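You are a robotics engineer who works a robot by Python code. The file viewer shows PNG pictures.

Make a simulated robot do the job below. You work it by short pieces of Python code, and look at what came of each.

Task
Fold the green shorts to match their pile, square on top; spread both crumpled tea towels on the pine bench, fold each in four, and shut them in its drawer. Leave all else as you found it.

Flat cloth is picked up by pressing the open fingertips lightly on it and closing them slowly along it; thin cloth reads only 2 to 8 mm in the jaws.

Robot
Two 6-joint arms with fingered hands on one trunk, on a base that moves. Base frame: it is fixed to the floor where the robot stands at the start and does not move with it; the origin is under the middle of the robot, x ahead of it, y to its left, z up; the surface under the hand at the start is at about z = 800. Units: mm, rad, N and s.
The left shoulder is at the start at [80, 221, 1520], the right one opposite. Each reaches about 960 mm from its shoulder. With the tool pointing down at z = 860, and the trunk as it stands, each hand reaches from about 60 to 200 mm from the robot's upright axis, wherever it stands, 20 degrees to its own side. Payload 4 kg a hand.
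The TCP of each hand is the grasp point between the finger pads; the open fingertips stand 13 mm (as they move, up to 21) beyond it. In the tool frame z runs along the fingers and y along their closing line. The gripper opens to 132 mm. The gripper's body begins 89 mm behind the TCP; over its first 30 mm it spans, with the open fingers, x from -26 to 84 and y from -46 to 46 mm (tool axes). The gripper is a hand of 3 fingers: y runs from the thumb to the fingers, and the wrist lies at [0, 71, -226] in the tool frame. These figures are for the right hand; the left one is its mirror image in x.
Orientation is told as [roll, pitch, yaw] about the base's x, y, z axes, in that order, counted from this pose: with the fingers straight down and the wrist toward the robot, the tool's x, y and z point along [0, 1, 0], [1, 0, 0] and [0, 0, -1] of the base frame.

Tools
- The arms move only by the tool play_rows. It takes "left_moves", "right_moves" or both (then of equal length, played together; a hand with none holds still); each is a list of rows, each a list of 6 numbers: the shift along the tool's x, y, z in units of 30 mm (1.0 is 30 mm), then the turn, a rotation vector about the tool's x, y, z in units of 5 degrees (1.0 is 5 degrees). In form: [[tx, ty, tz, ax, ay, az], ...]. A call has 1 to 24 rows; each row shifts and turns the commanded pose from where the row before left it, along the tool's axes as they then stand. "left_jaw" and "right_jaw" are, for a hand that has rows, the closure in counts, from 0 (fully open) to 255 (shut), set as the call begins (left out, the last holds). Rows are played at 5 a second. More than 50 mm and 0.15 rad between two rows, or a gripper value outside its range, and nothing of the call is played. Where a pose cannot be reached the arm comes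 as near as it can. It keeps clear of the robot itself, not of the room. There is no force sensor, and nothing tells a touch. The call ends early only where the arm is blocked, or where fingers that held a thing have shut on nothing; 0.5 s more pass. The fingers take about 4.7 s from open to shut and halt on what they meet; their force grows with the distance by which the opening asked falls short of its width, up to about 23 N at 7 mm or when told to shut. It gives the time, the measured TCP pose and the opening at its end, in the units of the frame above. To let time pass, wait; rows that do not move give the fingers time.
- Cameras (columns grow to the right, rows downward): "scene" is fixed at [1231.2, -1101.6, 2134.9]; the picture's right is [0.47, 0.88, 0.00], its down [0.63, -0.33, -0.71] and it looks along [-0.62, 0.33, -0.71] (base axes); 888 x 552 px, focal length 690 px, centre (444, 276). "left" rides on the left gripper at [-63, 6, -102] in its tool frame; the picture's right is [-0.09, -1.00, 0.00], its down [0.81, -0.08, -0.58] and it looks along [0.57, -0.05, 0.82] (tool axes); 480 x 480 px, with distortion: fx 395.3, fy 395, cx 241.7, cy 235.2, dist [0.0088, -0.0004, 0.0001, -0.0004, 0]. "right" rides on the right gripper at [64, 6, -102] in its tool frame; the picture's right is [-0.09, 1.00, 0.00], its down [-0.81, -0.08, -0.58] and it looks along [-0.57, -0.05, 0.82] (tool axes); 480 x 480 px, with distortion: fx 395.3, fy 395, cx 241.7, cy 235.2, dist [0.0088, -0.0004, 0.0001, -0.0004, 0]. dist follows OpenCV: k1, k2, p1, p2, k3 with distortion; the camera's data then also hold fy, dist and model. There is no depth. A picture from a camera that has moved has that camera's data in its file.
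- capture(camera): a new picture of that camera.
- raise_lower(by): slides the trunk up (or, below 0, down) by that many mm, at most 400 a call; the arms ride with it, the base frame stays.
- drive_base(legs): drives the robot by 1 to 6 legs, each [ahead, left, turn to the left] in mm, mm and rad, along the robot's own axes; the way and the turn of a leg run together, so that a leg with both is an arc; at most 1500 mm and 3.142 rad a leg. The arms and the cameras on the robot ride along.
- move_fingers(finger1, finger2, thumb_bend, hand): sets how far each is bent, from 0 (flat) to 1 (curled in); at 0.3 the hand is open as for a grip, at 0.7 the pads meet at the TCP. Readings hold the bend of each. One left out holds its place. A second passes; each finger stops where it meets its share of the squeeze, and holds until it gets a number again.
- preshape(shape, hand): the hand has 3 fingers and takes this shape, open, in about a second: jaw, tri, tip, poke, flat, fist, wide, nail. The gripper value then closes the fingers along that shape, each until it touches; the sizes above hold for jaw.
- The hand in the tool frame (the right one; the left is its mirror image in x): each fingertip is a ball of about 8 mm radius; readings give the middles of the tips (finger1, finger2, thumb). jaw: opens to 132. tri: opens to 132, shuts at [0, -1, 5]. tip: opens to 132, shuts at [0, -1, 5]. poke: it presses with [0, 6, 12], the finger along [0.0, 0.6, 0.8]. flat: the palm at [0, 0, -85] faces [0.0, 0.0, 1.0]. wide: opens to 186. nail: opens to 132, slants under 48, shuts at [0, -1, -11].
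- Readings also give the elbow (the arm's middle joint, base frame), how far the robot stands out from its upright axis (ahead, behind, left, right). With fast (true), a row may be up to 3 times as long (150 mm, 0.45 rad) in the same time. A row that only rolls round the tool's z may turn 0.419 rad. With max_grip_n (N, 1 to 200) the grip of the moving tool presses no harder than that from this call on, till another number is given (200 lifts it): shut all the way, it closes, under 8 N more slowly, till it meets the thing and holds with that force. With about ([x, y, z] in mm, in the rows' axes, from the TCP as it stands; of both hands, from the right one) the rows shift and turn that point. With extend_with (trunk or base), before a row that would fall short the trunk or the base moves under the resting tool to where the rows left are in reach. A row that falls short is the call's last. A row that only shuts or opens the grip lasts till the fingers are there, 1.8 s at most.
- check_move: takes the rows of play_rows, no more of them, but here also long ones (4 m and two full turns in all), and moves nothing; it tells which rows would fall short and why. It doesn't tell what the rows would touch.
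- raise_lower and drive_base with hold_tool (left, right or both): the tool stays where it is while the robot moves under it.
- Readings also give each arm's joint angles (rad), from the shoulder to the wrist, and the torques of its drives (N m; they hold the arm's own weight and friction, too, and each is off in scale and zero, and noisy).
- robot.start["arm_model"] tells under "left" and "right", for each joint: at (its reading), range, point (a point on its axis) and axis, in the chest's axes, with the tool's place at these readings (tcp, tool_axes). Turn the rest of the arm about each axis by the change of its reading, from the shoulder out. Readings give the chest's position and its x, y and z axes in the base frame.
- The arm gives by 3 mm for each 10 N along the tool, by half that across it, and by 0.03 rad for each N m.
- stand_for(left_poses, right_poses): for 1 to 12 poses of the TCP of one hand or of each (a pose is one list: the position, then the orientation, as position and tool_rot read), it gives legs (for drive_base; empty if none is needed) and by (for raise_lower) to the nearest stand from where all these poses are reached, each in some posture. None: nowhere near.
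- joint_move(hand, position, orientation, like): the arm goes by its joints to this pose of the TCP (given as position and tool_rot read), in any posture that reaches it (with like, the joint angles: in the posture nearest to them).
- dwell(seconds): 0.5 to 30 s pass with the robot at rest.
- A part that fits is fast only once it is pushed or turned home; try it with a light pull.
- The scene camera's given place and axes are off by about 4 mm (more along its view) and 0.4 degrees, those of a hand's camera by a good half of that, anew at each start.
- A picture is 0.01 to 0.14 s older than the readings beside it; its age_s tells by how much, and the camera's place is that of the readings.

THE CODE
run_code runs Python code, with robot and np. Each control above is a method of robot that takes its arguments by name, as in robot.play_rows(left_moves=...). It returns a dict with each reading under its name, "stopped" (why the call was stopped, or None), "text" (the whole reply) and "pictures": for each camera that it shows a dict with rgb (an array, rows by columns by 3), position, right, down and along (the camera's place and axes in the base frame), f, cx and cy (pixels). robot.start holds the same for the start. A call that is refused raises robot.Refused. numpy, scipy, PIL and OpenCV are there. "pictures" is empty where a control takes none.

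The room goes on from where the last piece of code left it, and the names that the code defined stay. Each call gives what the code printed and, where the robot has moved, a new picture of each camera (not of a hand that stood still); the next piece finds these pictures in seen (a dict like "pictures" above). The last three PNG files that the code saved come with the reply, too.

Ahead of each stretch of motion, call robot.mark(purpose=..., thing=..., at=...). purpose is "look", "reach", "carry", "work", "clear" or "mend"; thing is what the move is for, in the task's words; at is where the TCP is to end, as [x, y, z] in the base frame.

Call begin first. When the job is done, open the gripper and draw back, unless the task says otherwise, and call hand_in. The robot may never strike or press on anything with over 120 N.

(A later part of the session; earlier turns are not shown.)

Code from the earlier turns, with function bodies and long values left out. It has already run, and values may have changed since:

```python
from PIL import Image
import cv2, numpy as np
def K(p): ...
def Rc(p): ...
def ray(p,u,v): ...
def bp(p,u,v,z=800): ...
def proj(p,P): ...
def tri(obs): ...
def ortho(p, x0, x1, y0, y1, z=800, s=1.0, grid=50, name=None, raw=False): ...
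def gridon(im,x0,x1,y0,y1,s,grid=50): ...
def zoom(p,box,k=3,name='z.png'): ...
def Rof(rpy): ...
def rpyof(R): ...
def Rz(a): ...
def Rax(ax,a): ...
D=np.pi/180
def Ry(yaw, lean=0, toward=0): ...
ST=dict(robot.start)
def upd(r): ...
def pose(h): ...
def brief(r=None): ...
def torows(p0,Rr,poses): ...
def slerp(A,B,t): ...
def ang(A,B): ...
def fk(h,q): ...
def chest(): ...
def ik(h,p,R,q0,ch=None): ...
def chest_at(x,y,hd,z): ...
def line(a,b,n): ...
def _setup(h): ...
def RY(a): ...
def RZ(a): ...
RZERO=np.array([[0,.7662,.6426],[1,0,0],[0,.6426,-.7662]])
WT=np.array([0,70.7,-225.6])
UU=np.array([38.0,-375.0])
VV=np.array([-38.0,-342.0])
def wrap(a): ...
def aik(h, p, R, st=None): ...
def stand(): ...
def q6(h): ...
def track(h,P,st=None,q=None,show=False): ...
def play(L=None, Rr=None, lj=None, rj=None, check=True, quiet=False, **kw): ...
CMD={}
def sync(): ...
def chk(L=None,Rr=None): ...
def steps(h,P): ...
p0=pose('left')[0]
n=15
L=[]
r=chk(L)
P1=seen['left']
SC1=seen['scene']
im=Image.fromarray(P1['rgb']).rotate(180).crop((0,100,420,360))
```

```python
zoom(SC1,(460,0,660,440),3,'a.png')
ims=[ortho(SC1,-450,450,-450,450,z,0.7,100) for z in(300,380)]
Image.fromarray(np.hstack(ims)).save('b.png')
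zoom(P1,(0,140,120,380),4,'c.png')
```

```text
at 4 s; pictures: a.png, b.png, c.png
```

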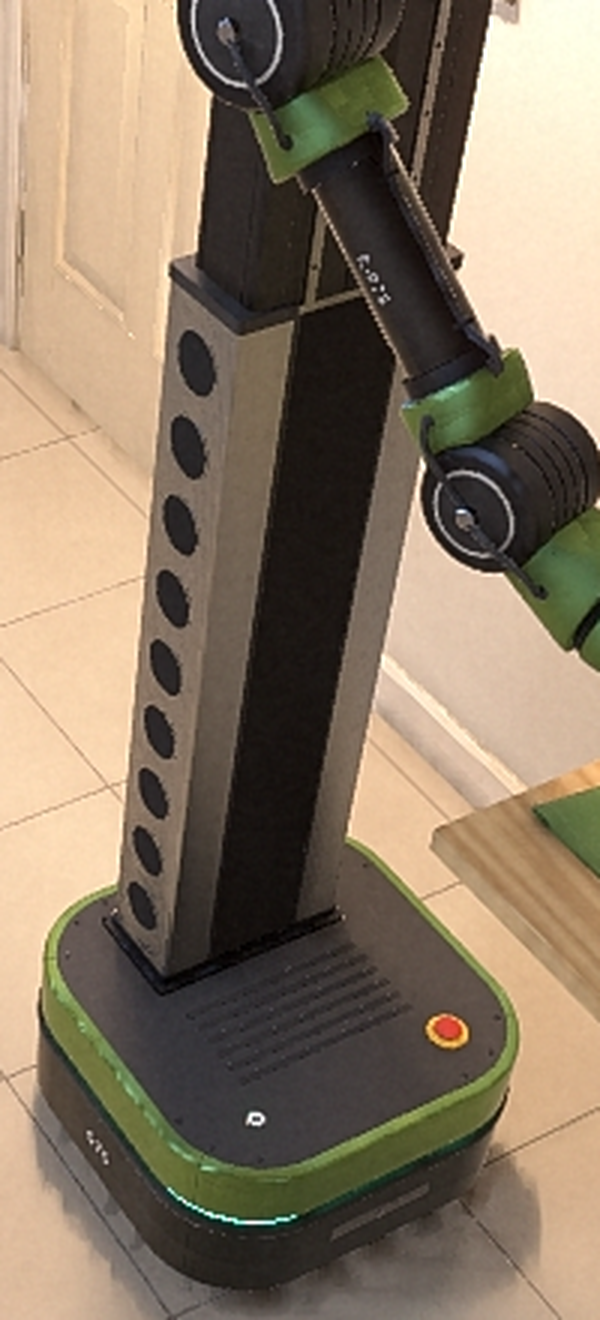

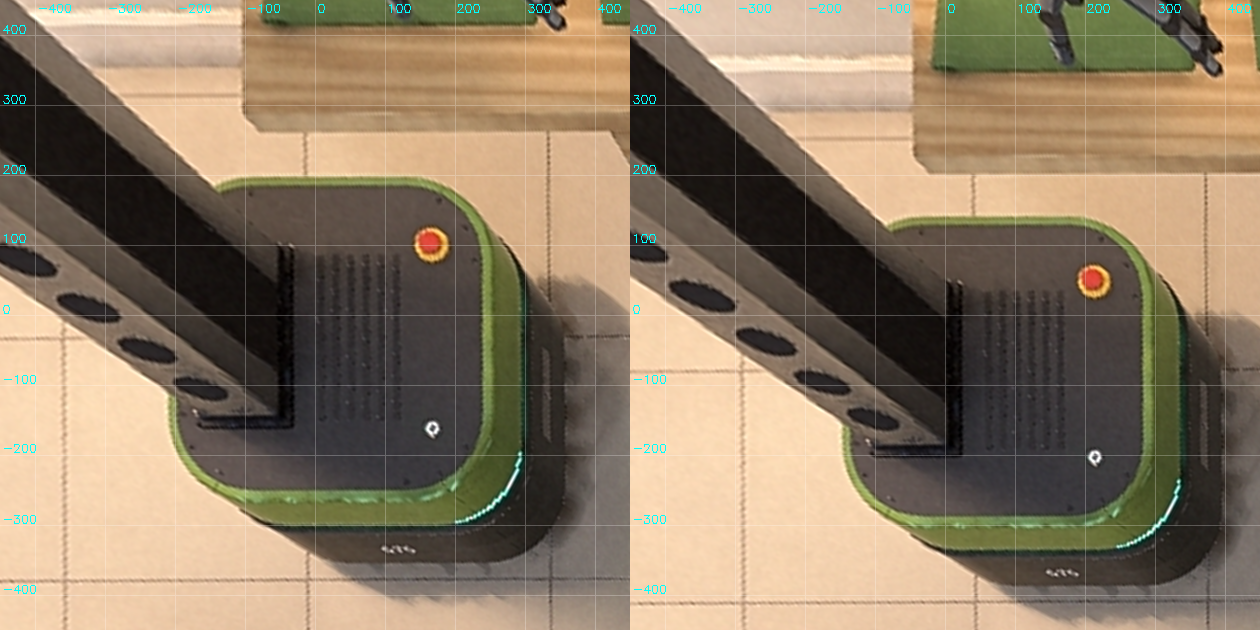

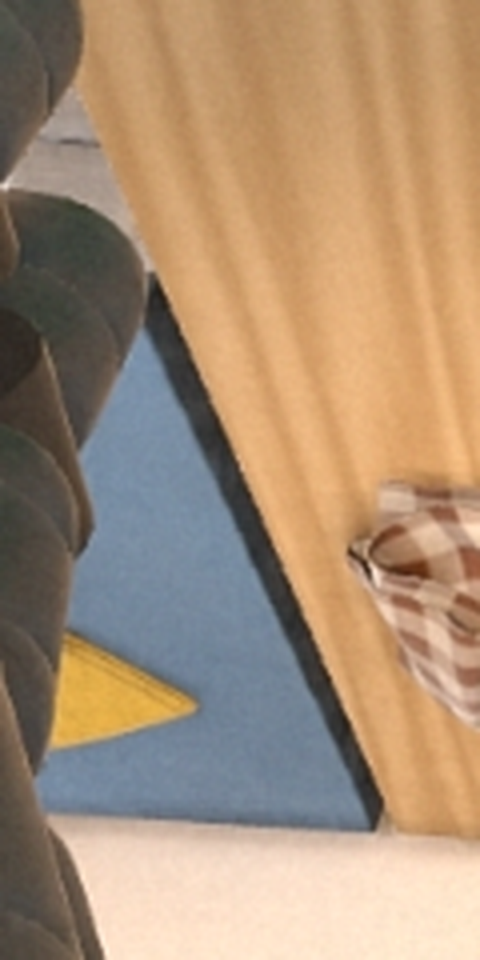

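```python
import itertools
def gpath(a,b,hgt,yaw,n,lean_end=0,lean_mid=0,toward=0,z0=820,z1=830):
    P=[]
    for i in range(n+1):
        t=i/n; s=0.5-0.5*np.cos(np.pi*t); s=0.5*s+0.5*t
        hh=hgt*(0.55*np.sin(np.pi*t)+0.45*(1-abs(2*t-1)))
        p=np.array([a[0]+(b[0]-a[0])*s,a[1]+(b[1]-a[1])*s,z0+(z1-z0)*t+hh])
        l=lean_mid*np.sin(np.pi*t)+lean_end*max(0,2*t-1)
        P.append((p,Ry(yaw,l,toward)))
    return P
def best_track(h,P,st,minel=None):
    best=(-9,9,None,0)
    for o in aik(h,*P[0],st):
        if o[1]<-0.2: continue
        q=o[0];m=o[1];j=0;el=o[2][2]
        for p,R in P[1:]:
            so=aik(h,p,R,st)
            if not so: m=-9;break
            b=min(so,key=lambda o:np.abs(o[0]-q).sum()); j=max(j,np.abs(b[0]-q).max()); q=b[0]; m=min(m,b[1]); el=min(el,b[2][2])
        if j>0.7: m-=1
        if m>best[0]: best=(m,j,o[0],el)
    return best
res=[]
for xb,yb,zc in itertools.product((100,150,200),(0,80,160,240),(1250,1320,1390)):
    st=(xb,yb,0,zc); o={}
    for h,a,b,hg in(('right',(307,22),(868,22),230),('left',(423,462),(750,462),140)):
        o[h]=max(((best_track(h,gpath(a,b,hg,yw,14,-15),st),yw) for yw in(150,160,170,180,190,200,210)),key=lambda t:t[0][0])
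    res.append((min(o['left'][0][0],o['right'][0][0]),st,[(h,round(o[h][0][0],2),round(o[h][0][1],2),o[h][1],round(o[h][0][3])) for h in o]))
for r in sorted(res,key=lambda r:-r[0])[:12]: print(r[1:])
```

```text
((200, 0, 0, 1390), [('right', np.float64(0.09), np.float64(0.4), 190, 1013), ('left', np.float64(0.3), np.float64(0.15), 180, 1013)])
((200, 80, 0, 1390), [('right', np.float64(-0.02), np.float64(0.36), 160, 1014), ('left', np.float64(0.2), np.float64(0.15), 160, 1013)])
((150, 0, 0, 1320), [('right', np.float64(-0.03), np.float64(0.51), 190, 943), ('left', np.float64(0.19), np.float64(0.15), 180, 943)])
((150, 80, 0, 1390), [('right', np.float64(-0.04), np.float64(0.69), 180, 1013), ('left', np.float64(0.28), np.float64(0.17), 160, 1013)])
((150, 160, 0, 1390), [('right', np.float64(-0.05), np.float64(0.69), 150, 1015), ('left', np.float64(0.2), np.float64(0.16), 150, 1013)])
((200, 0, 0, 1320), [('right', np.float64(-0.09), np.float64(0.28), 190, 944), ('left', np.float64(0.14), np.float64(0.13), 190, 943)])
((150, 80, 0, 1320), [('right', np.float64(-0.11), np.float64(0.36), 180, 943), ('left', np.float64(0.12), np.float64(0.14), 170, 943)])
((200, 160, 0, 1390), [('right', np.float64(-0.12), np.float64(0.33), 150, 1013), ('left', np.float64(0.11), np.float64(0.14), 150, 1013)])
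((150, 240, 0, 1390), [('right', np.float64(-0.12), np.float64(0.55), 150, 1013), ('left', np.float64(0.14), np.float64(0.16), 150, 1013)])
((100, 160, 0, 1320), [('right', np.float64(-0.14), np.float64(0.61), 170, 943), ('left', np.float64(0.14), np.float64(0.16), 150, 943)])
((100, 240, 0, 1320), [('right', np.float64(-0.18), np.float64(0.59), 150, 944), ('left', np.float64(0.09), np.float64(0.16), 150, 943)])
((150, 160, 0, 1320), [('right', np.float64(-0.18), np.float64(0.36), 150, 945), ('left', np.float64(0.05), np.float64(0.14), 150, 943)])
at 4 s; pictures: none, as the robot has not moved
```

```python
def ease(t): return 0.5*t+0.5*(0.5-0.5*np.cos(np.pi*t))
def ypath(p0,p1,y0,y1,n,l0=0,l1=0,lmid=0,toward=0,bump=0,e=False):
    P=[]
    for i in range(1,n+1):
        t=i/n; s=ease(t)
        P.append((np.array(p0,float)+(np.array(p1,float)-p0)*s+np.array([0,0,bump*np.sin(np.pi*t)]),Ry(y0+(y1-y0)*(s if e else t),l0+(l1-l0)*t+lmid*np.sin(np.pi*t),toward)))
    return P
n=24
L=ypath(CMD['left'][0],[423,462,1010],-90,-180,n,15,0)
for yw in(-170,170,180,-180):
  for lm in(15,25):
    Rr=ypath(CMD['right'][0],[307,22,1010],0,yw,n,0,0,lm)
    print(yw,lm,steps('right',Rr),track('right',Rr))
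print(steps('left',L),track('left',L))
for zc in(1370,1390):
  for yw in(170,180,190):
    print(zc,yw,[(h,[(np.round(o[0],1).tolist(),round(o[1],2)) for o in aik(h,p,Ry(yw,l),(xb,0,0,zc)) if o[1]>0]) for h,p,l,xb in(('right',(307,22,820),0,0),('right',(868,22,830),-15,220))])
```

```text
-170 15 (np.float64(15.541536598759034), np.float64(0.12880403449899597)) (np.float64(-0.08960361061228506), np.float64(6.083956867829693), array([-1. , -0.3,  2.2, -0.5, -1.4, -2.4]))
-170 25 (np.float64(15.541536598759034), np.float64(0.1369480200042841)) (np.float64(-0.1157617777041624), np.float64(6.061436944646989), array([-1. , -0.3,  2.2, -0.5, -1.4, -2.4]))
170 15 (np.float64(15.541536598759034), np.float64(0.12880403449899597)) (np.float64(-0.11282368990179226), np.float64(0.11130894694789406), array([-1. , -0.2,  2.1, -0.6, -1.6, -2.1]))
170 25 (np.float64(15.541536598759034), np.float64(0.1369480200042841)) (np.float64(-0.06785963147531238), np.float64(0.13586542421512937), array([-1. , -0.2,  2.1, -0.6, -1.6, -2.1]))
180 15 (np.float64(15.541536598759034), np.float64(0.13579856876390062)) (np.float64(-0.10859996411683692), np.float64(0.12456714220543219), array([-1. , -0.2,  2.2, -0.6, -1.5, -2.2]))
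180 25 (np.float64(15.541536598759034), np.float64(0.1435451068110145)) (np.float64(-0.0677772841768145), np.float64(0.14161102324854014), array([-1. , -0.2,  2.2, -0.6, -1.5, -2.2]))
-180 15 (np.float64(15.541536598759034), np.float64(0.13579856876390062)) (np.float64(-0.0713585147818252), np.float64(6.062986164646448), array([-1. , -0.2,  2.2, -0.6, -1.5, -2.2]))
-180 25 (np.float64(15.541536598759034), np.float64(0.1435451068110145)) (np.float64(-0.1151983185384271), np.float64(6.03065990149816), array([-1. , -0.2,  2.2, -0.6, -1.5, -2.2]))
(np.float64(22.75899084599949), np.float64(0.06635232599943444)) (np.float64(-0.09445505592529324), np.float64(6.172644304595252), array([ 0.7, -0. ,  2. ,  0.4, -1.4,  2.5]))
1370 170 [('right', [([-1.0, -0.2, 2.0, -0.6, -1.5, -2.0], np.float64(0.47)), ([-1.0, -0.2, 2.0, 2.5, 1.5, 1.1], np.float64(0.36))]), ('right', [([-0.4, 0.7, 0.8, -0.3, -1.2, -2.5], np.float64(0.35)), ([-0.4, 0.7, 0.8, 2.8, 1.2, 0.6], np.float64(0.02))])]
1370 180 [('right', [([-1.0, -0.2, 2.1, -0.6, -1.4, -2.2], np.float64(0.5)), ([-1.0, -0.2, 2.1, 2.6, 1.4, 1.0], np.float64(0.3))]), ('right', [([-0.4, 0.7, 0.9, -0.2, -1.2, -2.7], np.float64(0.31))])]
1370 190 [('right', [([-1.0, -0.3, 2.1, -0.5, -1.3, -2.3], np.float64(0.48)), ([-1.0, -0.3, 2.1, 2.6, 1.3, 0.8], np.float64(0.22))]), ('right', [([-0.4, 0.7, 0.9, -0.1, -1.1, -2.9], np.float64(0.11))])]
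1390 170 [('right', [([-1.0, -0.2, 2.0, -0.6, -1.5, -2.0], np.float64(0.52)), ([-1.0, -0.2, 2.0, 2.5, 1.5, 1.2], np.float64(0.36))]), ('right', [([-0.4, 0.7, 0.8, -0.3, -1.1, -2.5], np.float64(0.26)), ([-0.4, 0.7, 0.8, 2.8, 1.1, 0.7], np.float64(0.02))])]
1390 180 [('right', [([-1.0, -0.2, 2.0, -0.6, -1.4, -2.1], np.float64(0.56)), ([-1.0, -0.2, 2.0, 2.6, 1.4, 1.0], np.float64(0.3))]), ('right', [([-0.4, 0.7, 0.8, -0.2, -1.1, -2.7], np.float64(0.32))])]
1390 190 [('right', [([-1.0, -0.3, 2.0, -0.5, -1.3, -2.3], np.float64(0.53)), ([-1.0, -0.3, 2.0, 2.6, 1.3, 0.8], np.float64(0.22))]), ('right', [([-0.4, 0.7, 0.8, -0.1, -1.1, -2.9], np.float64(0.11))])]
at 4 s; pictures: none, as the robot has not moved
```

```python
def afk(h,q,st=None):
    if st is None: st=stand()
    s=1 if h=='left' else -1
    C=RZ(st[2]*D); c=np.array([st[0],st[1],st[3]])
    A=RZ(s*q[0]); B=A@RY(-q[1]); Cc=A@RY(-(q[1]+q[2]))
    W=np.array([80,221*s,0])+B@np.array([UU[0],0,UU[1]])+Cc@np.array([VV[0],0,VV[1]])
    R=C@Cc@RZ(s*q[3])@RY(-q[4])@RZ(s*q[5])@RZERO
    return c+C@W-R@WT,R
def jpath(h,goal,n,st=None,sol=None,bump=0,start=None,q0=None,qb=None):
    if start is None: start=CMD[h]
    if q0 is None: q0=q6(h)
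    qa=min(aik(h,*start,st),key=lambda o:np.abs(o[0]-q0).sum())[0]
    so=aik(h,*goal,st); ok=[o for o in so if o[1]>0]
    if not ok: print(h,'goal out of reach',[round(o[1],2) for o in so]); ok=so
    qg=(min(ok,key=lambda o:np.abs(o[0]-qa).sum()) if sol is None else so[sol])[0]
    P=[]
    for i in range(1,n+1):
        t=i/n;s=0.7*t+0.3*(0.5-0.5*np.cos(np.pi*t)); q=qa+(qg-qa)*s
        if qb is not None: q=q+np.array(qb)*np.sin(np.pi*t)
        p,R=afk(h,q,st); P.append((p+np.array([0,0,bump*np.sin(np.pi*t)]),R))
    P[-1]=(np.array(goal[0],float),goal[1])
    return P
def extent(h,P,gap=132):
    s=-1 if h=='left' else 1; g=gap/2+16
    pts=np.array([[20,g,13],[-20,g,13],[0,-g,13],[s*90,30,-110],[s*90,-20,-110],[0,71,-226],[0,85,-50],[0,-85,-50]],float)
    A=np.vstack([p+pts@R.T for p,R in P]); return A.min(0).round(),A.max(0).round()
L=jpath('left',([423,462,1010],Ry(170)),24); Rr=jpath('right',([307,22,1010],Ry(180)),24,qb=[0,0,0,0,.1,0])
for h,P in(('left',L),('right',Rr)): print(h,steps(h,P),track(h,P),extent(h,P)); print(np.array([p for p,R in P[::3]]))
chk(L,Rr)
```

```text
left (np.float64(35.53276323932372), np.float64(0.23192507328707865)) (np.float64(0.20676042222392654), np.float64(0.19513924590850812), array([ 0.7,  0. ,  1.9,  0.5, -1.5,  2.3])) (array([339., 176., 994.]), array([ 827.,  614., 1409.]))
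[[ 747.3  260.2 1192.4]
 [ 763.5  299.6 1176.2]
 [ 762.8  361.1 1165.7]
 [ 729.4  438.7 1151.4]
 [ 659.7  507.9 1121.9]
 [ 571.7  540.6 1078.5]
 [ 493.7  529.1 1037.4]
 [ 442.5  490.7 1014.1]]
right (np.float64(20.90988842447016), np.float64(0.16542081794436264)) (np.float64(0.029278456672347408), np.float64(0.12424191548518004), array([-1. , -0.2,  2.2, -0.6, -1.5, -2.2])) (array([222., -68., 849.]), array([ 653.,  192., 1236.]))
[[566.6 -42.3 895.3]
 [566.    4.9 889.7]
 [546.   54.7 893.9]
 [503.3  94.7 906.2]
 [446.2 112.6 922.7]
 [390.  105.2 942.1]
 [346.4  78.9 965.2]
 [318.6  44.7 991.7]]
every row is in reach
at 4 s; pictures: scene
```

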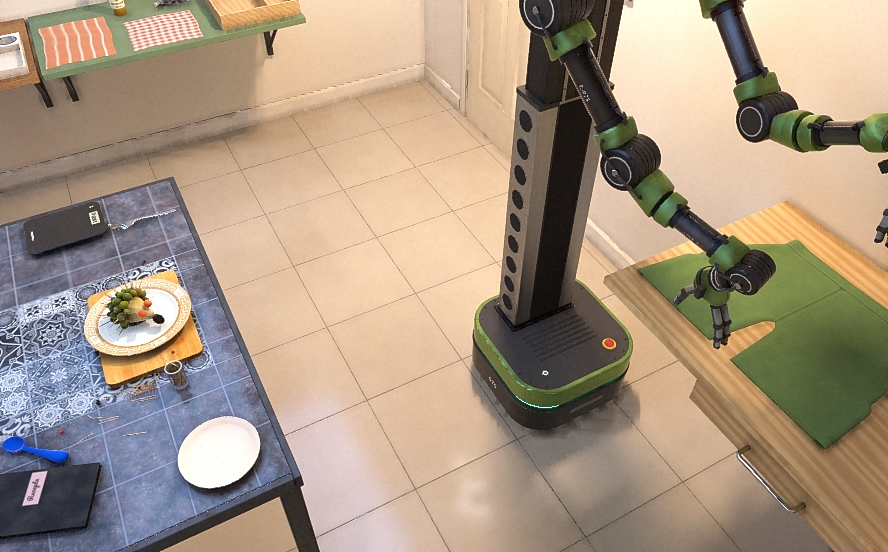

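```python
L=jpath('left',([423,462,1010],Ry(170)),24,qb=[-0.22,0,0,0,0,0]); Rr=jpath('right',([307,22,1010],Ry(180)),24,qb=[0.08,0,0,0,.1,0])
for h,P in(('left',L),('right',Rr)): print(h,steps(h,P),track(h,P),extent(h,P))
r=chk(L,Rr)
if 'would fall short' not in r['text'] and extent('left',L)[1][1]<570:
    robot.mark(purpose='reach',thing='green shorts',at=[307,22,1010])
    play(L,Rr,lj=147,rj=147,fast=True)
    print(ST['left_fingertips'],ST['right_fingertips'],ST['left_joint torques'],ST['right_joint torques'])
```

```text
left (np.float64(39.1290880546913), np.float64(0.23744692440986875)) (np.float64(0.20676042222392654), np.float64(0.19513924590850804), array([ 0.7,  0. ,  1.9,  0.5, -1.5,  2.3])) (array([339., 140., 994.]), array([ 832.,  556., 1409.]))
right (np.float64(21.204510280735338), np.float64(0.16506612783871527)) (np.float64(0.029278456672347186), np.float64(0.12424191548518015), array([-1. , -0.2,  2.2, -0.6, -1.5, -2.2])) (array([222., -68., 849.]), array([ 659.,  165., 1236.]))
every row is in reach
left [ 420.4  461.8 1011.6] [  0.   -0.3 169.7] gap 55.9 q [0.75, 0.0, 0.0, 1.95, 0.54, -1.5, 2.3]
right [ 305.4   21.3 1010.3] [ -0.1   0.1 179.8] gap 55.6 q [-1.0, -0.22, 0.0, 2.17, -0.58, -1.53, -2.23]
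base [-0.7, 2.8, 0.006] chest [1.7, 1.2, 1520.2] t 10.5
left err [-2.6 -0.2  1.6] ang 0.007
right err [-1.6 -0.7  0.3] ang 0.005
[[-12.3, 35.0, 4.6], [12.0, 35.1, 5.3], [-0.5, -36.6, 4.6]] [[12.2, 34.7, 5.1], [-12.3, 34.8, 5.2], [-0.3, -36.6, 3.9]] [-3.2, 12.35, 1.13, 5.93, 0.34, 0.04, 0.06] [1.28, 6.0, -0.44, 4.38, -0.71, 0.12, 0.08]
at 10 s; pictures: scene, right, left
```

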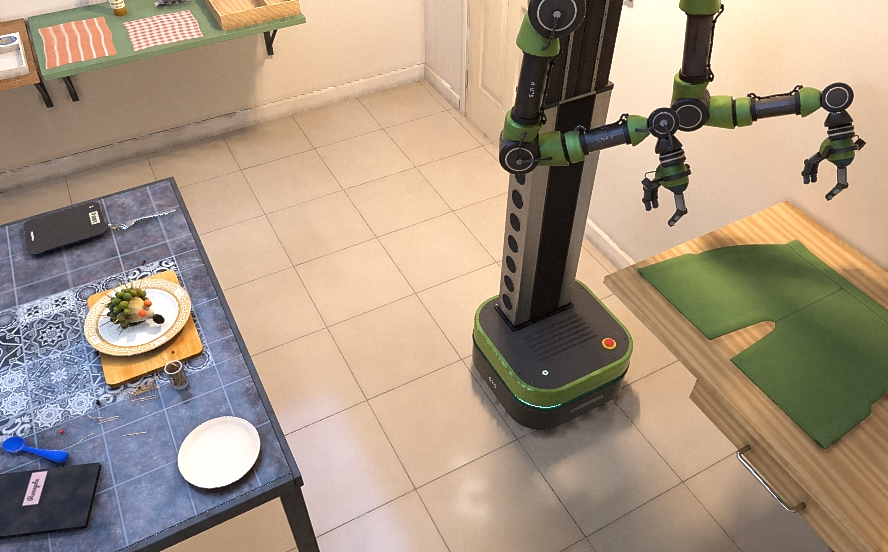

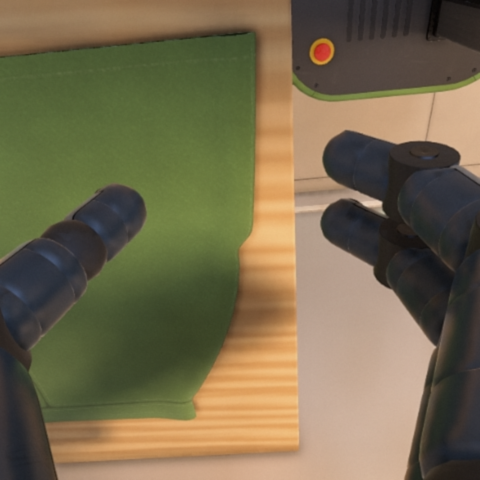

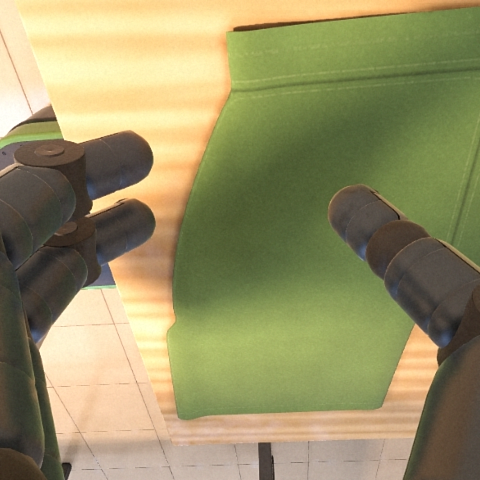

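```python
A=dict(seen)
def crops(items,name='z.png',r=24,k=8):
    out=[]
    for p,u,v in items:
        u0,v0=int(u)-r,int(v)-r
        im=np.array(Image.fromarray(p['rgb']).crop((u0,v0,u0+2*r,v0+2*r)).resize((2*r*k,2*r*k),Image.BICUBIC))
        for t in range(0,2*r):
            if (u0+t)%10==0: cv2.line(im,(int((t+.5)*k),0),(int((t+.5)*k),8),(0,255,255),1); cv2.putText(im,str(u0+t),(int((t+.5)*k)-12,20),0,0.4,(0,255,255),1)
            if (v0+t)%10==0: cv2.line(im,(0,int((t+.5)*k)),(8,int((t+.5)*k)),(0,255,255),1); cv2.putText(im,str(v0+t),(10,int((t+.5)*k)+4),0,0.4,(0,255,255),1)
        cv2.drawMarker(im,(int((u-u0+.5)*k),int((v-v0+.5)*k)),(255,0,0),cv2.MARKER_CROSS,10,1)
        out.append(im)
    while len(out)%3: out.append(np.zeros_like(out[0]))
    Image.fromarray(np.vstack([np.hstack(out[i:i+3]) for i in range(0,len(out),3)])).save(name)
crops([(A['right'],255,32),(A['left'],178,418),(A['scene'],638,269),(A['right'],195,418),(A['left'],227,32),(A['scene'],796,240)],'c.png')
print('hem',tri([(A['right'],255,32),(A['left'],178,418)]))
print('waist',tri([(A['right'],195,418),(A['left'],227,32)]))
print('hem inner',tri([(A['scene'],708,338),(A['left'],381,408)]))
a=ortho(A['right'],230,630,-100,620,800,1.4); b=ortho(A['left'],230,630,-100,620,800,1.4)
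Image.fromarray(np.hstack([a,b])).save('a.png')
```

```text
hem (array([292.4,   2.1, 805.6]), [2.3941707278348336, 1.1865237001193105])
waist (array([412.8, 482.6, 803.8]), [1.2339636154724427, 2.487273158327633])
hem inner (array([567.7,   0.9, 805. ]), [2.5113165012808727, 4.34951561180611])
at 10 s; pictures: c.png, a.png
```

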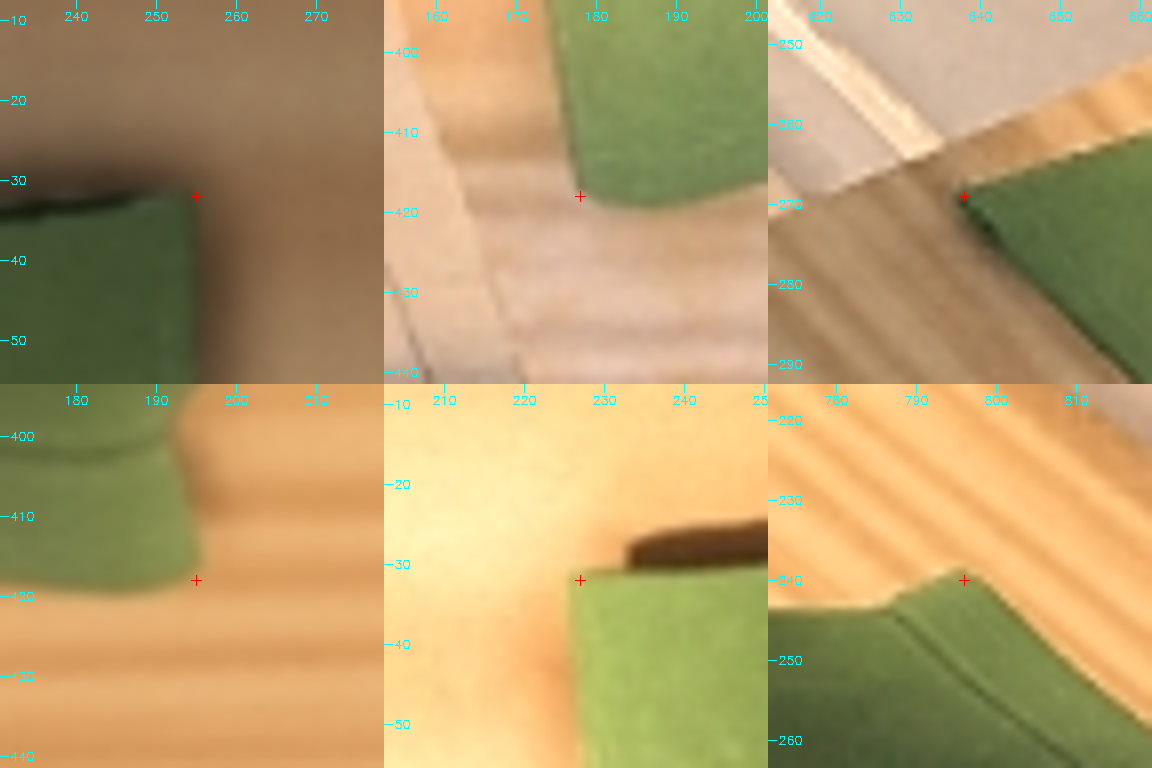

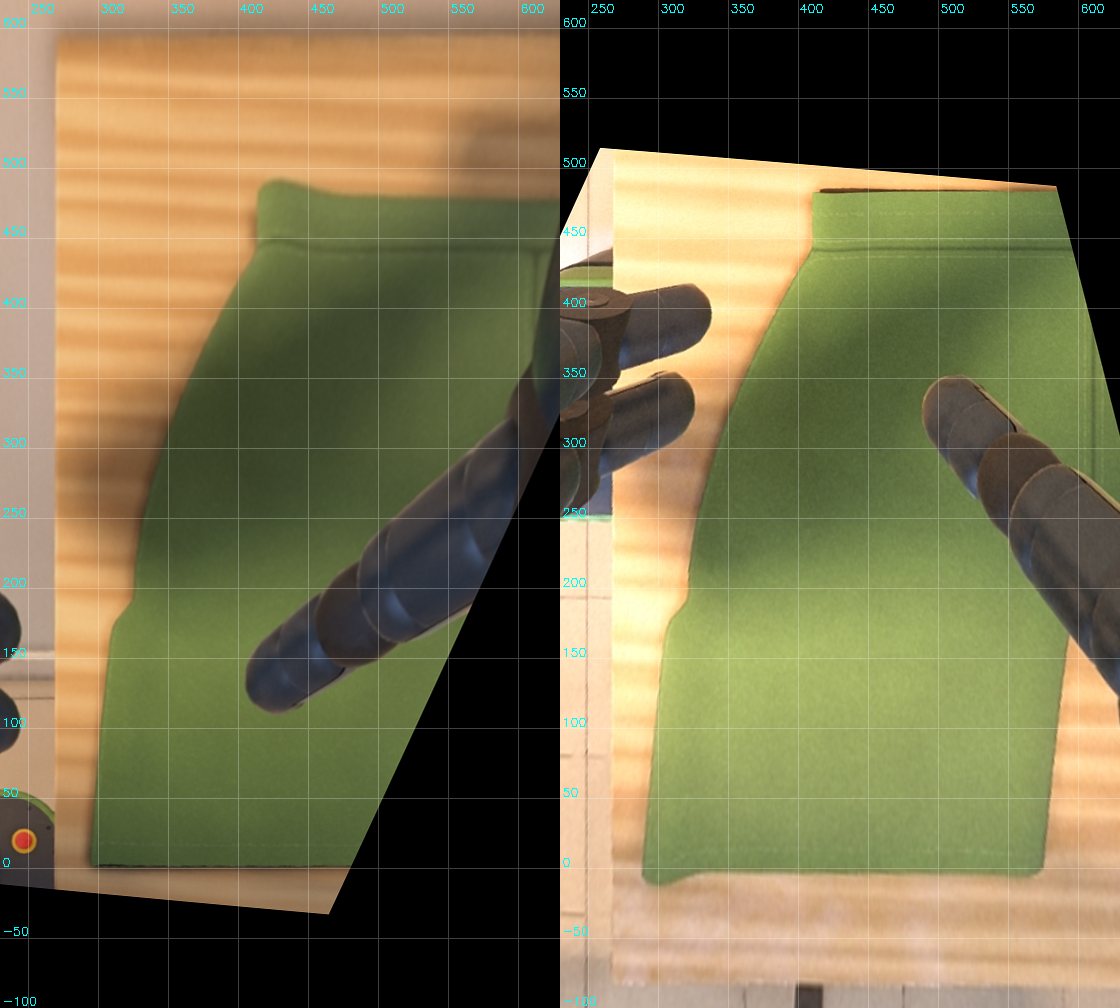

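```python
def rl(by,**kw):
    r=upd(robot.raise_lower(by=float(by),**kw))
    if not kw.get('hold_tool'):
        for h in CMD: CMD[h]=(CMD[h][0]+np.array([0,0,by]),CMD[h][1])
    if r['stopped']: print(r['text'])
    return r
def tq(): print('tq L',ST['left_joint torques'],'R',ST['right_joint torques'])
def tips(h):
    p,R=pose(h); return np.array([p+R@np.array(t) for t in ST[h+'_fingertips']])
robot.mark(purpose='reach',thing='green shorts',at=[321,26,814])
rl(-140); brief(); tq()
print({h:pose(h)[0]-CMD[h][0] for h in CMD})
sync()
gL=(np.array([437,461,814.]),Ry(170)); gR=(np.array([321,26,814.]),Ry(180))
def down(h,g,n=6):
    a=CMD[h]; P=[]
    for i in range(1,n+1):
        t=i/n; s=1-(1-t)**2; sx=min(1,t*1.7)
        p=a[0]+(g[0]-a[0])*np.array([sx,sx,s]); P.append((p,slerp(a[1],g[1],sx)))
    return P
play(down('left',gL),down('right',gR)); tq()
print(tips('left'),tips('right'),ST['left_fingertips'],ST['right_fingertips'])
```

```text
left [421.3 461.9 872.2] [ -0.1  -0.2 169.8] gap 55.9 q [0.75, 0.0, 0.0, 1.96, 0.54, -1.5, 2.3]
right [304.9  21.6 871.6] [ -0.2   0.1 179.9] gap 55.6 q [-1.01, -0.22, 0.0, 2.17, -0.58, -1.53, -2.23]
base [-0.7, 2.8, 0.006] chest [1.9, 1.2, 1380.1] t 12.7
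tq L [-2.35, 11.73, 1.81, 5.74, 0.49, 0.02, 0.03] R [1.59, 6.81, -0.5, 5.21, -0.77, 0.22, 0.13]
{'left': array([-1.7, -0.1,  2.2]), 'right': array([-2.1, -0.4,  1.6])}
left [436.7 460.7 816.2] [  0.    0.5 170.3] gap 55.6 q [0.72, 0.0, 0.0, 1.79, 0.55, -1.34, 2.24]
right [320.5  25.3 815.1] [  0.    0.1 179.8] gap 55.9 q [-0.97, -0.22, 0.0, 2.0, -0.57, -1.37, -2.17]
base [-0.7, 2.8, 0.006] chest [0.8, 0.6, 1380.4] t 14.1
left err [-0.3 -0.3  2.2] ang 0.010
right err [-0.5 -0.7  1.1] ang 0.004
tq L [-2.57, 10.56, 1.53, 4.02, 0.39, -0.2, 0.16] R [1.64, 5.73, -0.1, 3.64, -0.29, 0.16, 0.08]
[[404.3 478.7 811.3]
 [400.1 454.8 810.6]
 [472.9 455.  811.9]] [[285.8  13.2 809.9]
 [285.8  37.7 809.8]
 [357.1  25.5 811.3]] [[-12.3, 35.0, 4.6], [12.0, 35.1, 5.3], [-0.5, -36.6, 4.6]] [[12.2, 34.7, 5.1], [-12.3, 34.8, 5.2], [-0.3, -36.6, 3.9]]
at 14 s; pictures: scene, right, left
```

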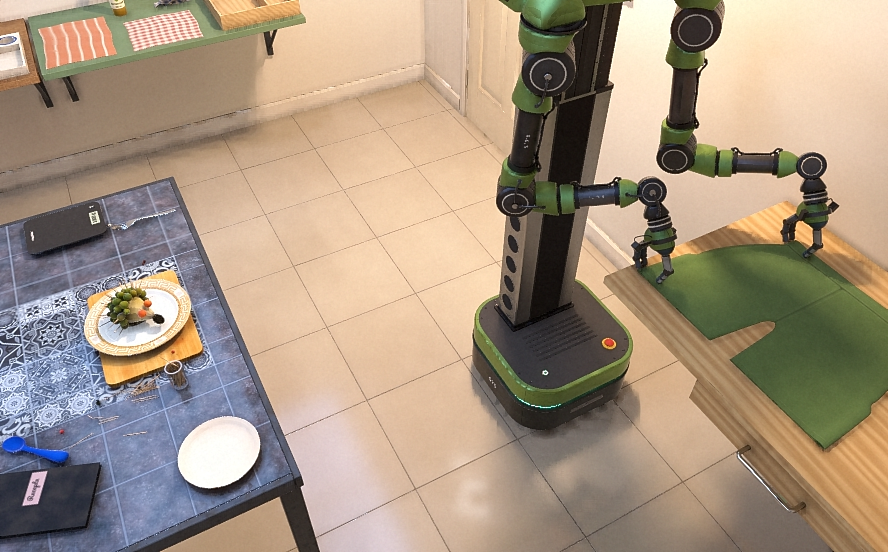

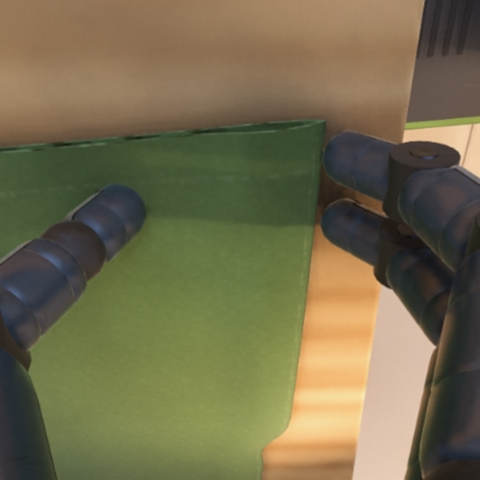

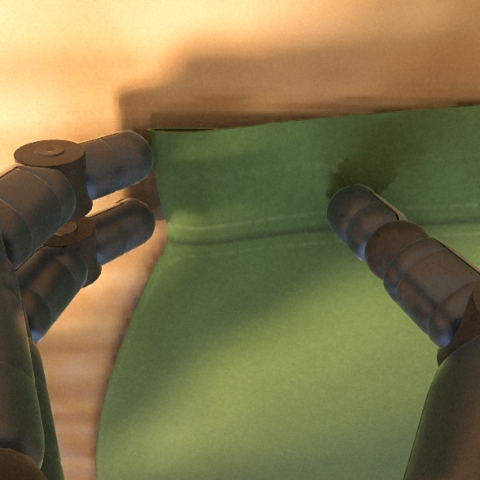

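```python
B=dict(seen)
def strip(ps,x0,x1,y0,y1,zs,s=4,name='a.png',grid=10):
    rows=[np.hstack([ortho(p,x0,x1,y0,y1,z,s,grid) for z in zs]) for p in ps]
    Image.fromarray(np.vstack(rows)).save(name)
strip([A['right'],B['right']],255,345,-15,25,[796,800,804],5,'a.png')
strip([A['left'],B['left']],400,490,460,500,[796,800,804],5,'b.png')
```

```text
at 14 s; pictures: a.png, b.png
```

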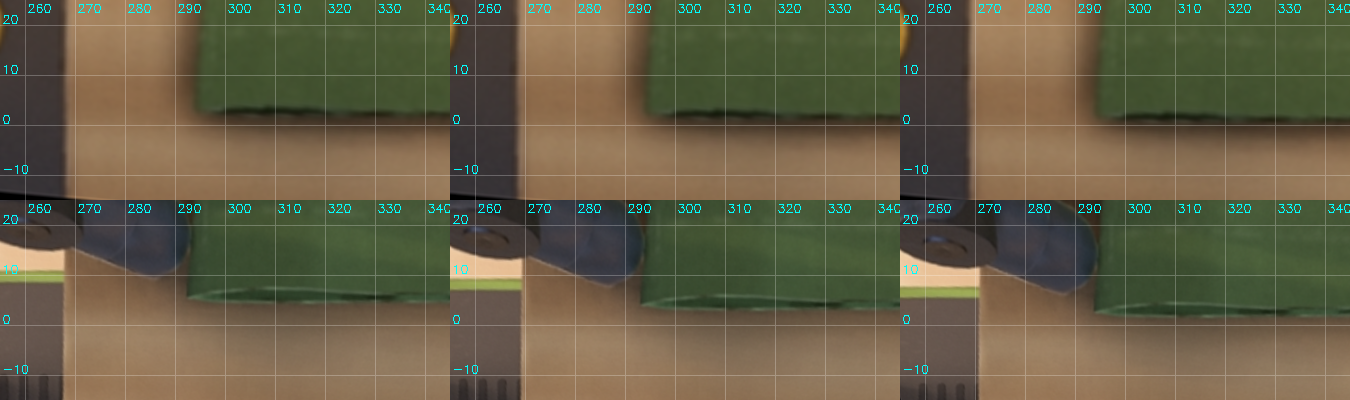

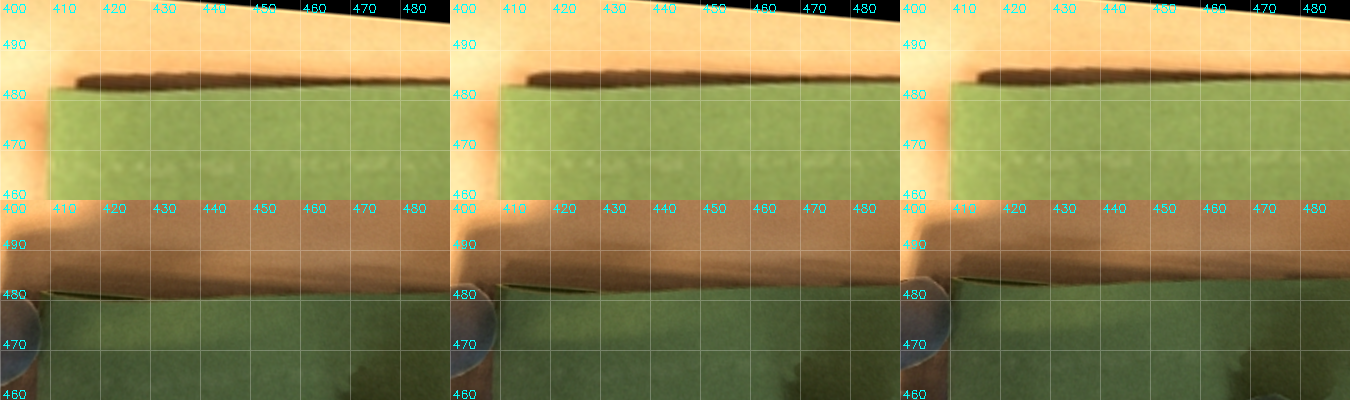

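```python
def sh(h,d,n=1,R=None):
    a=CMD[h]; return [(a[0]+np.array(d,float)*ease((i+1)/n),a[1] if R is None else slerp(a[1],R,(i+1)/n)) for i in range(n)]
robot.mark(purpose='work',thing='green shorts',at=[321,26,811])
play(sh('left',[0,0,-3.5]),sh('right',[0,0,-3])); tq()
play(sh('left',[0,0,0],10),sh('right',[0,0,0],10),lj=255,rj=255); tq()
print(ST['left_fingertips'],ST['right_fingertips'])
```

```text
left [436.9 460.8 815.5] [ -0.1   0.9 170.3] gap 55.6 q [0.73, -0.0, 0.0, 1.78, 0.56, -1.33, 2.23]
right [320.9  25.3 814.8] [ -0.2   0.6 179.8] gap 55.1 q [-0.97, -0.22, 0.0, 2.0, -0.58, -1.37, -2.17]
base [-0.7, 2.8, 0.006] chest [-0.1, -0.1, 1380.5] t 14.6
left err [-0.1 -0.2  5. ] ang 0.017
right err [-0.1 -0.7  3.8] ang 0.012
tq L [-2.09, 8.34, 1.4, 1.94, -0.22, -0.57, 0.07] R [1.08, 3.21, -0.81, 2.17, 0.27, -0.06, 0.05]
left [438.2 459.8 814.2] [  0.    0.9 170.2] gap 12.4 q [0.72, -0.0, 0.0, 1.78, 0.56, -1.32, 2.23]
right [321.4  26.4 813. ] [ -0.3   0.4 179.9] gap 11.9 q [-0.97, -0.22, 0.0, 2.0, -0.58, -1.36, -2.17]
base [-0.7, 2.8, 0.006] chest [0.9, 0.2, 1380.3] t 19.6
left err [ 1.2 -1.2  3.7] ang 0.016
right err [0.4 0.4 2. ] ang 0.009
tq L [-0.79, 8.8, 1.75, 2.85, -0.93, -0.62, -0.06] R [1.28, 2.79, 0.1, 3.76, 0.0, -0.51, 0.0]
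[[-12.8, -7.2, 2.1], [11.9, -6.0, 2.4], [0.0, -24.2, 1.4]] [[12.2, -6.8, 1.1], [-12.0, -6.2, 2.1], [-0.1, -24.3, 1.7]]
at 20 s; pictures: scene, right, left
```

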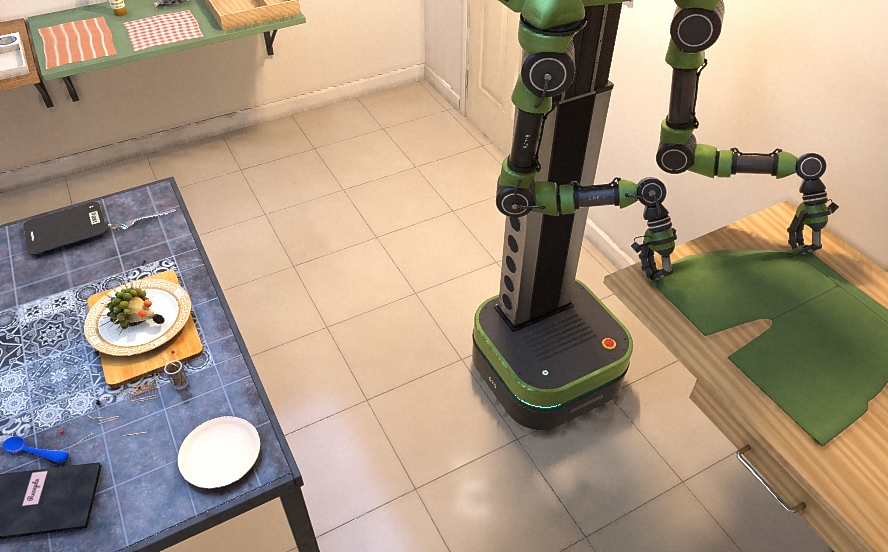

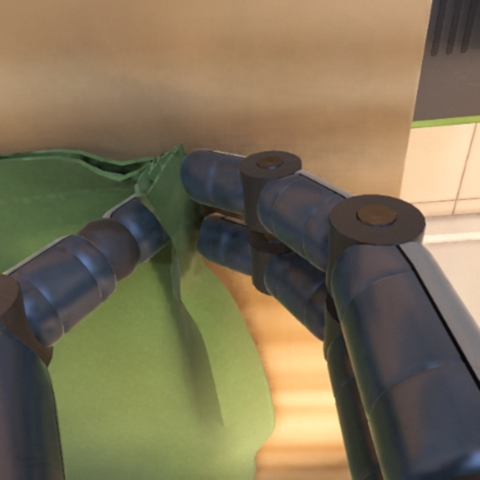

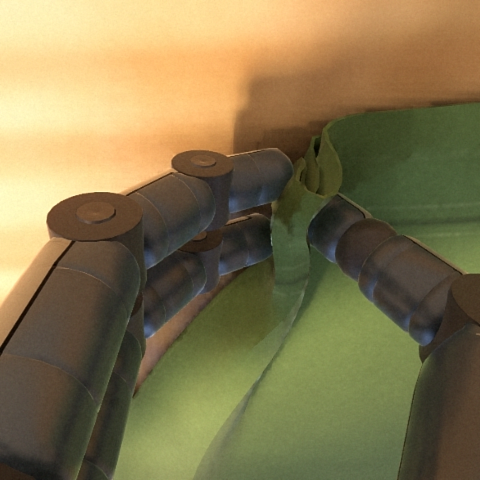

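```python
def bez(pts,n,R0_,R1_,e=True):
    pts=np.array(pts,float); from math import comb
    k=len(pts)-1; ts=np.linspace(0,1,200)
    C=sum(np.outer(comb(k,i)*ts**i*(1-ts)**(k-i),pts[i]) for i in range(k+1))
    s=np.r_[0,np.cumsum(np.linalg.norm(np.diff(C,axis=0),axis=1))]; s=s/max(s[-1],1e-9)
    P=[]
    for i in range(1,n+1):
        u=ease(i/n) if e else i/n
        P.append((np.array([np.interp(u,s,C[:,j]) for j in range(3)]) if s[-1]>0 else pts[-1],slerp(R0_,R1_,i/n)))
    return P
for xb in(160,180):
    print(xb,[round(max(o[1] for o in aik('right',[829,26,828],Ry(180,l),(xb,0,0,1380))),2) for l in(0,-15,-25,-35)],[round(max(o[1] for o in aik('left',[713,461,828],Ry(170,l),(xb,0,0,1380))),2) for l in(0,-15,-25,-35)])
a=CMD['left'][0];b=CMD['right'][0]
L=bez([a,a+[5,0,50],[494,461,890]],12,Ry(170),Ry(170)); Rr=bez([b,b+[30,0,100],[494,26,995]],12,Ry(180),Ry(180))
print(track('left',L),track('right',Rr),steps('right',Rr))
robot.mark(purpose='work',thing='green shorts',at=[494,26,995])
play(L,Rr); print(ST['left_fingertips'],ST['right_fingertips'])
```

```text
160 [np.float64(0.41), np.float64(0.17), np.float64(-0.18), np.float64(-0.56)] [np.float64(0.63), np.float64(0.52), np.float64(0.48), np.float64(0.37)]
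180 [np.float64(0.41), np.float64(0.32), np.float64(-0.02), np.float64(-0.39)] [np.float64(0.64), np.float64(0.53), np.float64(0.48), np.float64(0.45)]
(np.float64(0.5480451049795105), np.float64(0.020048825147426008), array([ 0.6,  0.2,  1.8,  0.5, -1.5,  2.4])) (np.float64(0.32057637740517464), np.float64(0.06142229165868729), array([-0.6,  0.3,  2. , -0.4, -1.7, -2.7])) (np.float64(27.48108878147464), np.float64(2.5763290804015376e-19))
left [493.3 461.  889.2] [  0.1   0.2 170.2] gap 11.9 q [0.64, 0.15, 0.0, 1.83, 0.49, -1.46, 2.41]
right [493.7  26.6 993.6] [  0.3   0.  180. ] gap 10.5 q [-0.63, 0.26, 0.0, 2.01, -0.39, -1.67, -2.68]
base [-0.7, 2.8, 0.006] chest [3.2, 1.8, 1380.2] t 22.5
left err [-0.7  0.  -0.8] ang 0.005
right err [-0.3  0.6 -1.4] ang 0.005
[[-12.1, -5.9, 1.6], [12.2, -4.9, 2.0], [-0.5, -24.2, 1.9]] [[11.7, -6.6, 2.4], [-12.0, -6.2, 2.1], [-0.2, -23.1, 1.9]]
at 23 s; pictures: scene, right, left
```

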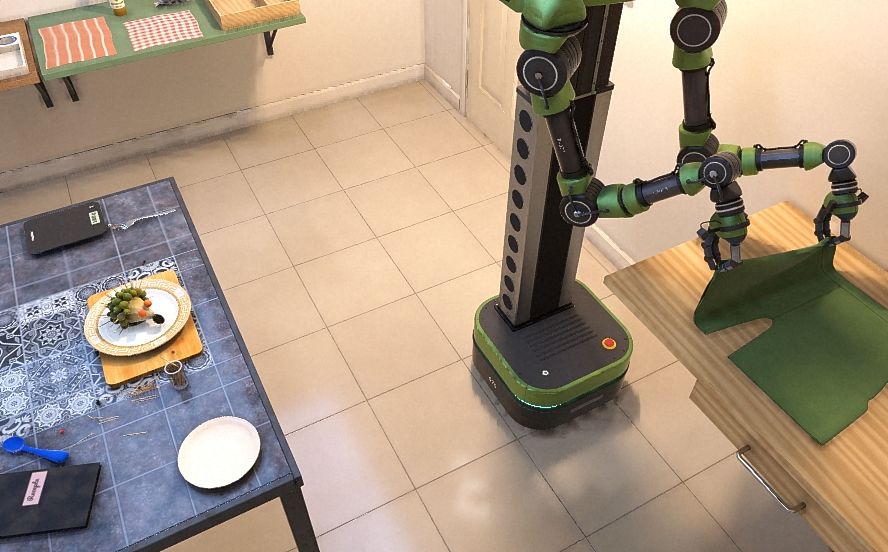

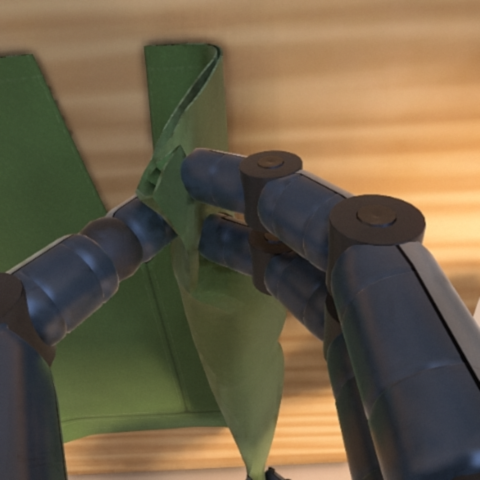

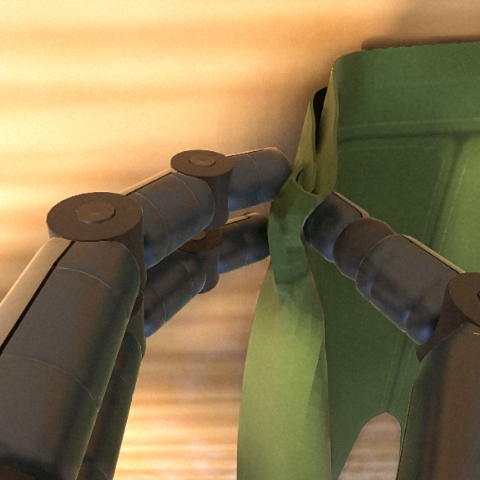

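```python
def drive(legs,**kw):
    r=upd(robot.drive_base(legs=[[float(x) for x in l] for l in legs],**kw))
    if r['stopped']: print(r['text'])
    sync(); brief(); return r
robot.mark(purpose='work',thing='green shorts',at=[674,26,995])
drive([[180,0,0]])
```

```text
left [672.6 461.1 889.8] [  0.1   0.2 170.2] gap 11.9 q [0.64, 0.15, 0.0, 1.83, 0.49, -1.46, 2.41]
right [673.   26.6 993.6] [   0.2   -0.1 -180. ] gap 10.5 q [-0.63, 0.26, 0.0, 2.01, -0.39, -1.67, -2.68]
base [180.4, -3.1, -0.0] chest [182.3, 1.6, 1380.2] t 25.3
at 25 s; pictures: scene, right, left
```

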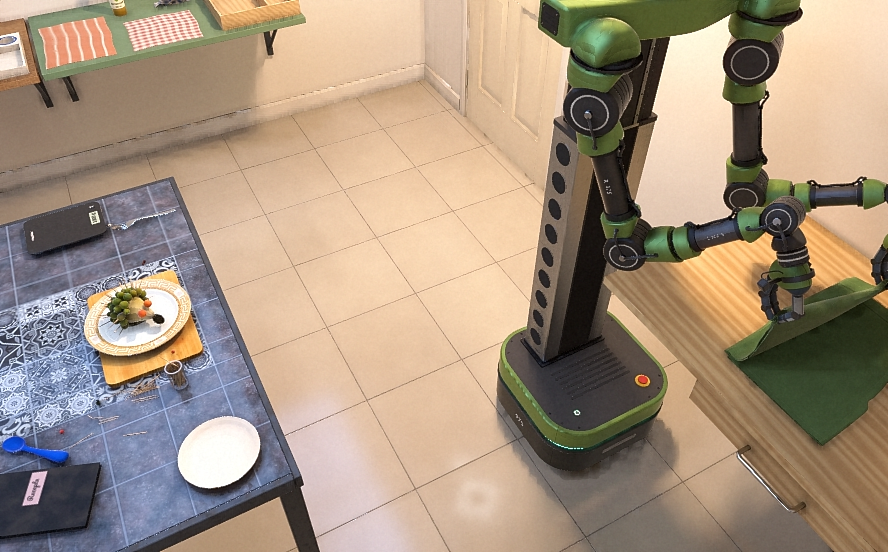

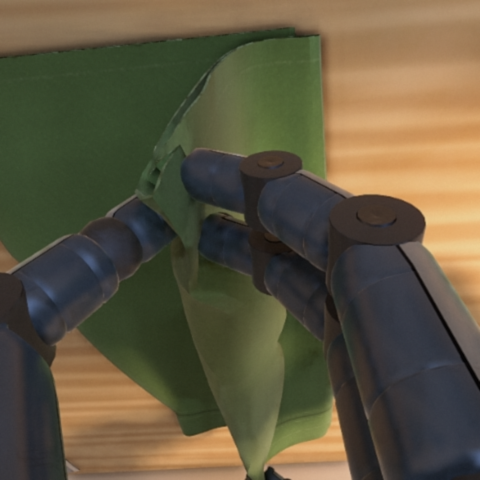

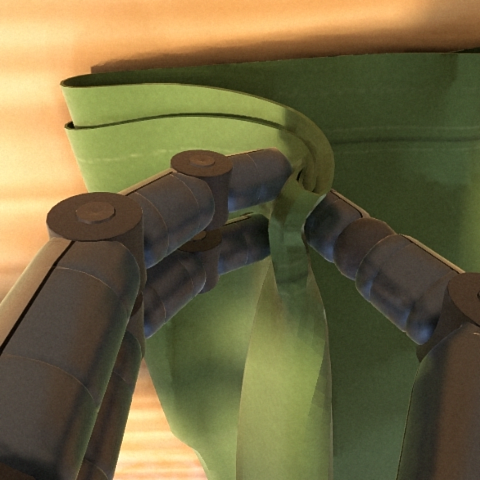

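```python
C=dict(seen)
a=ortho(C['right'],540,960,-60,560,803,1.3); b=ortho(C['left'],540,960,-60,560,803,1.3)
Image.fromarray(np.hstack([a,b])).save('a.png')
a=ortho(C['scene'],540,960,-60,560,803,1.3); b=ortho(A['scene'],540,960,-60,560,803,1.3)
Image.fromarray(np.hstack([a,b])).save('b.png')
print(bp(C['right'],186,435,805),bp(C['right'],294,28,803),bp(C['right'],320,36,803))
```

```text
[791.9 491.7 805. ] [636.    3.9 803. ] [618.9  10.3 803. ]
at 25 s; pictures: a.png, b.png
```

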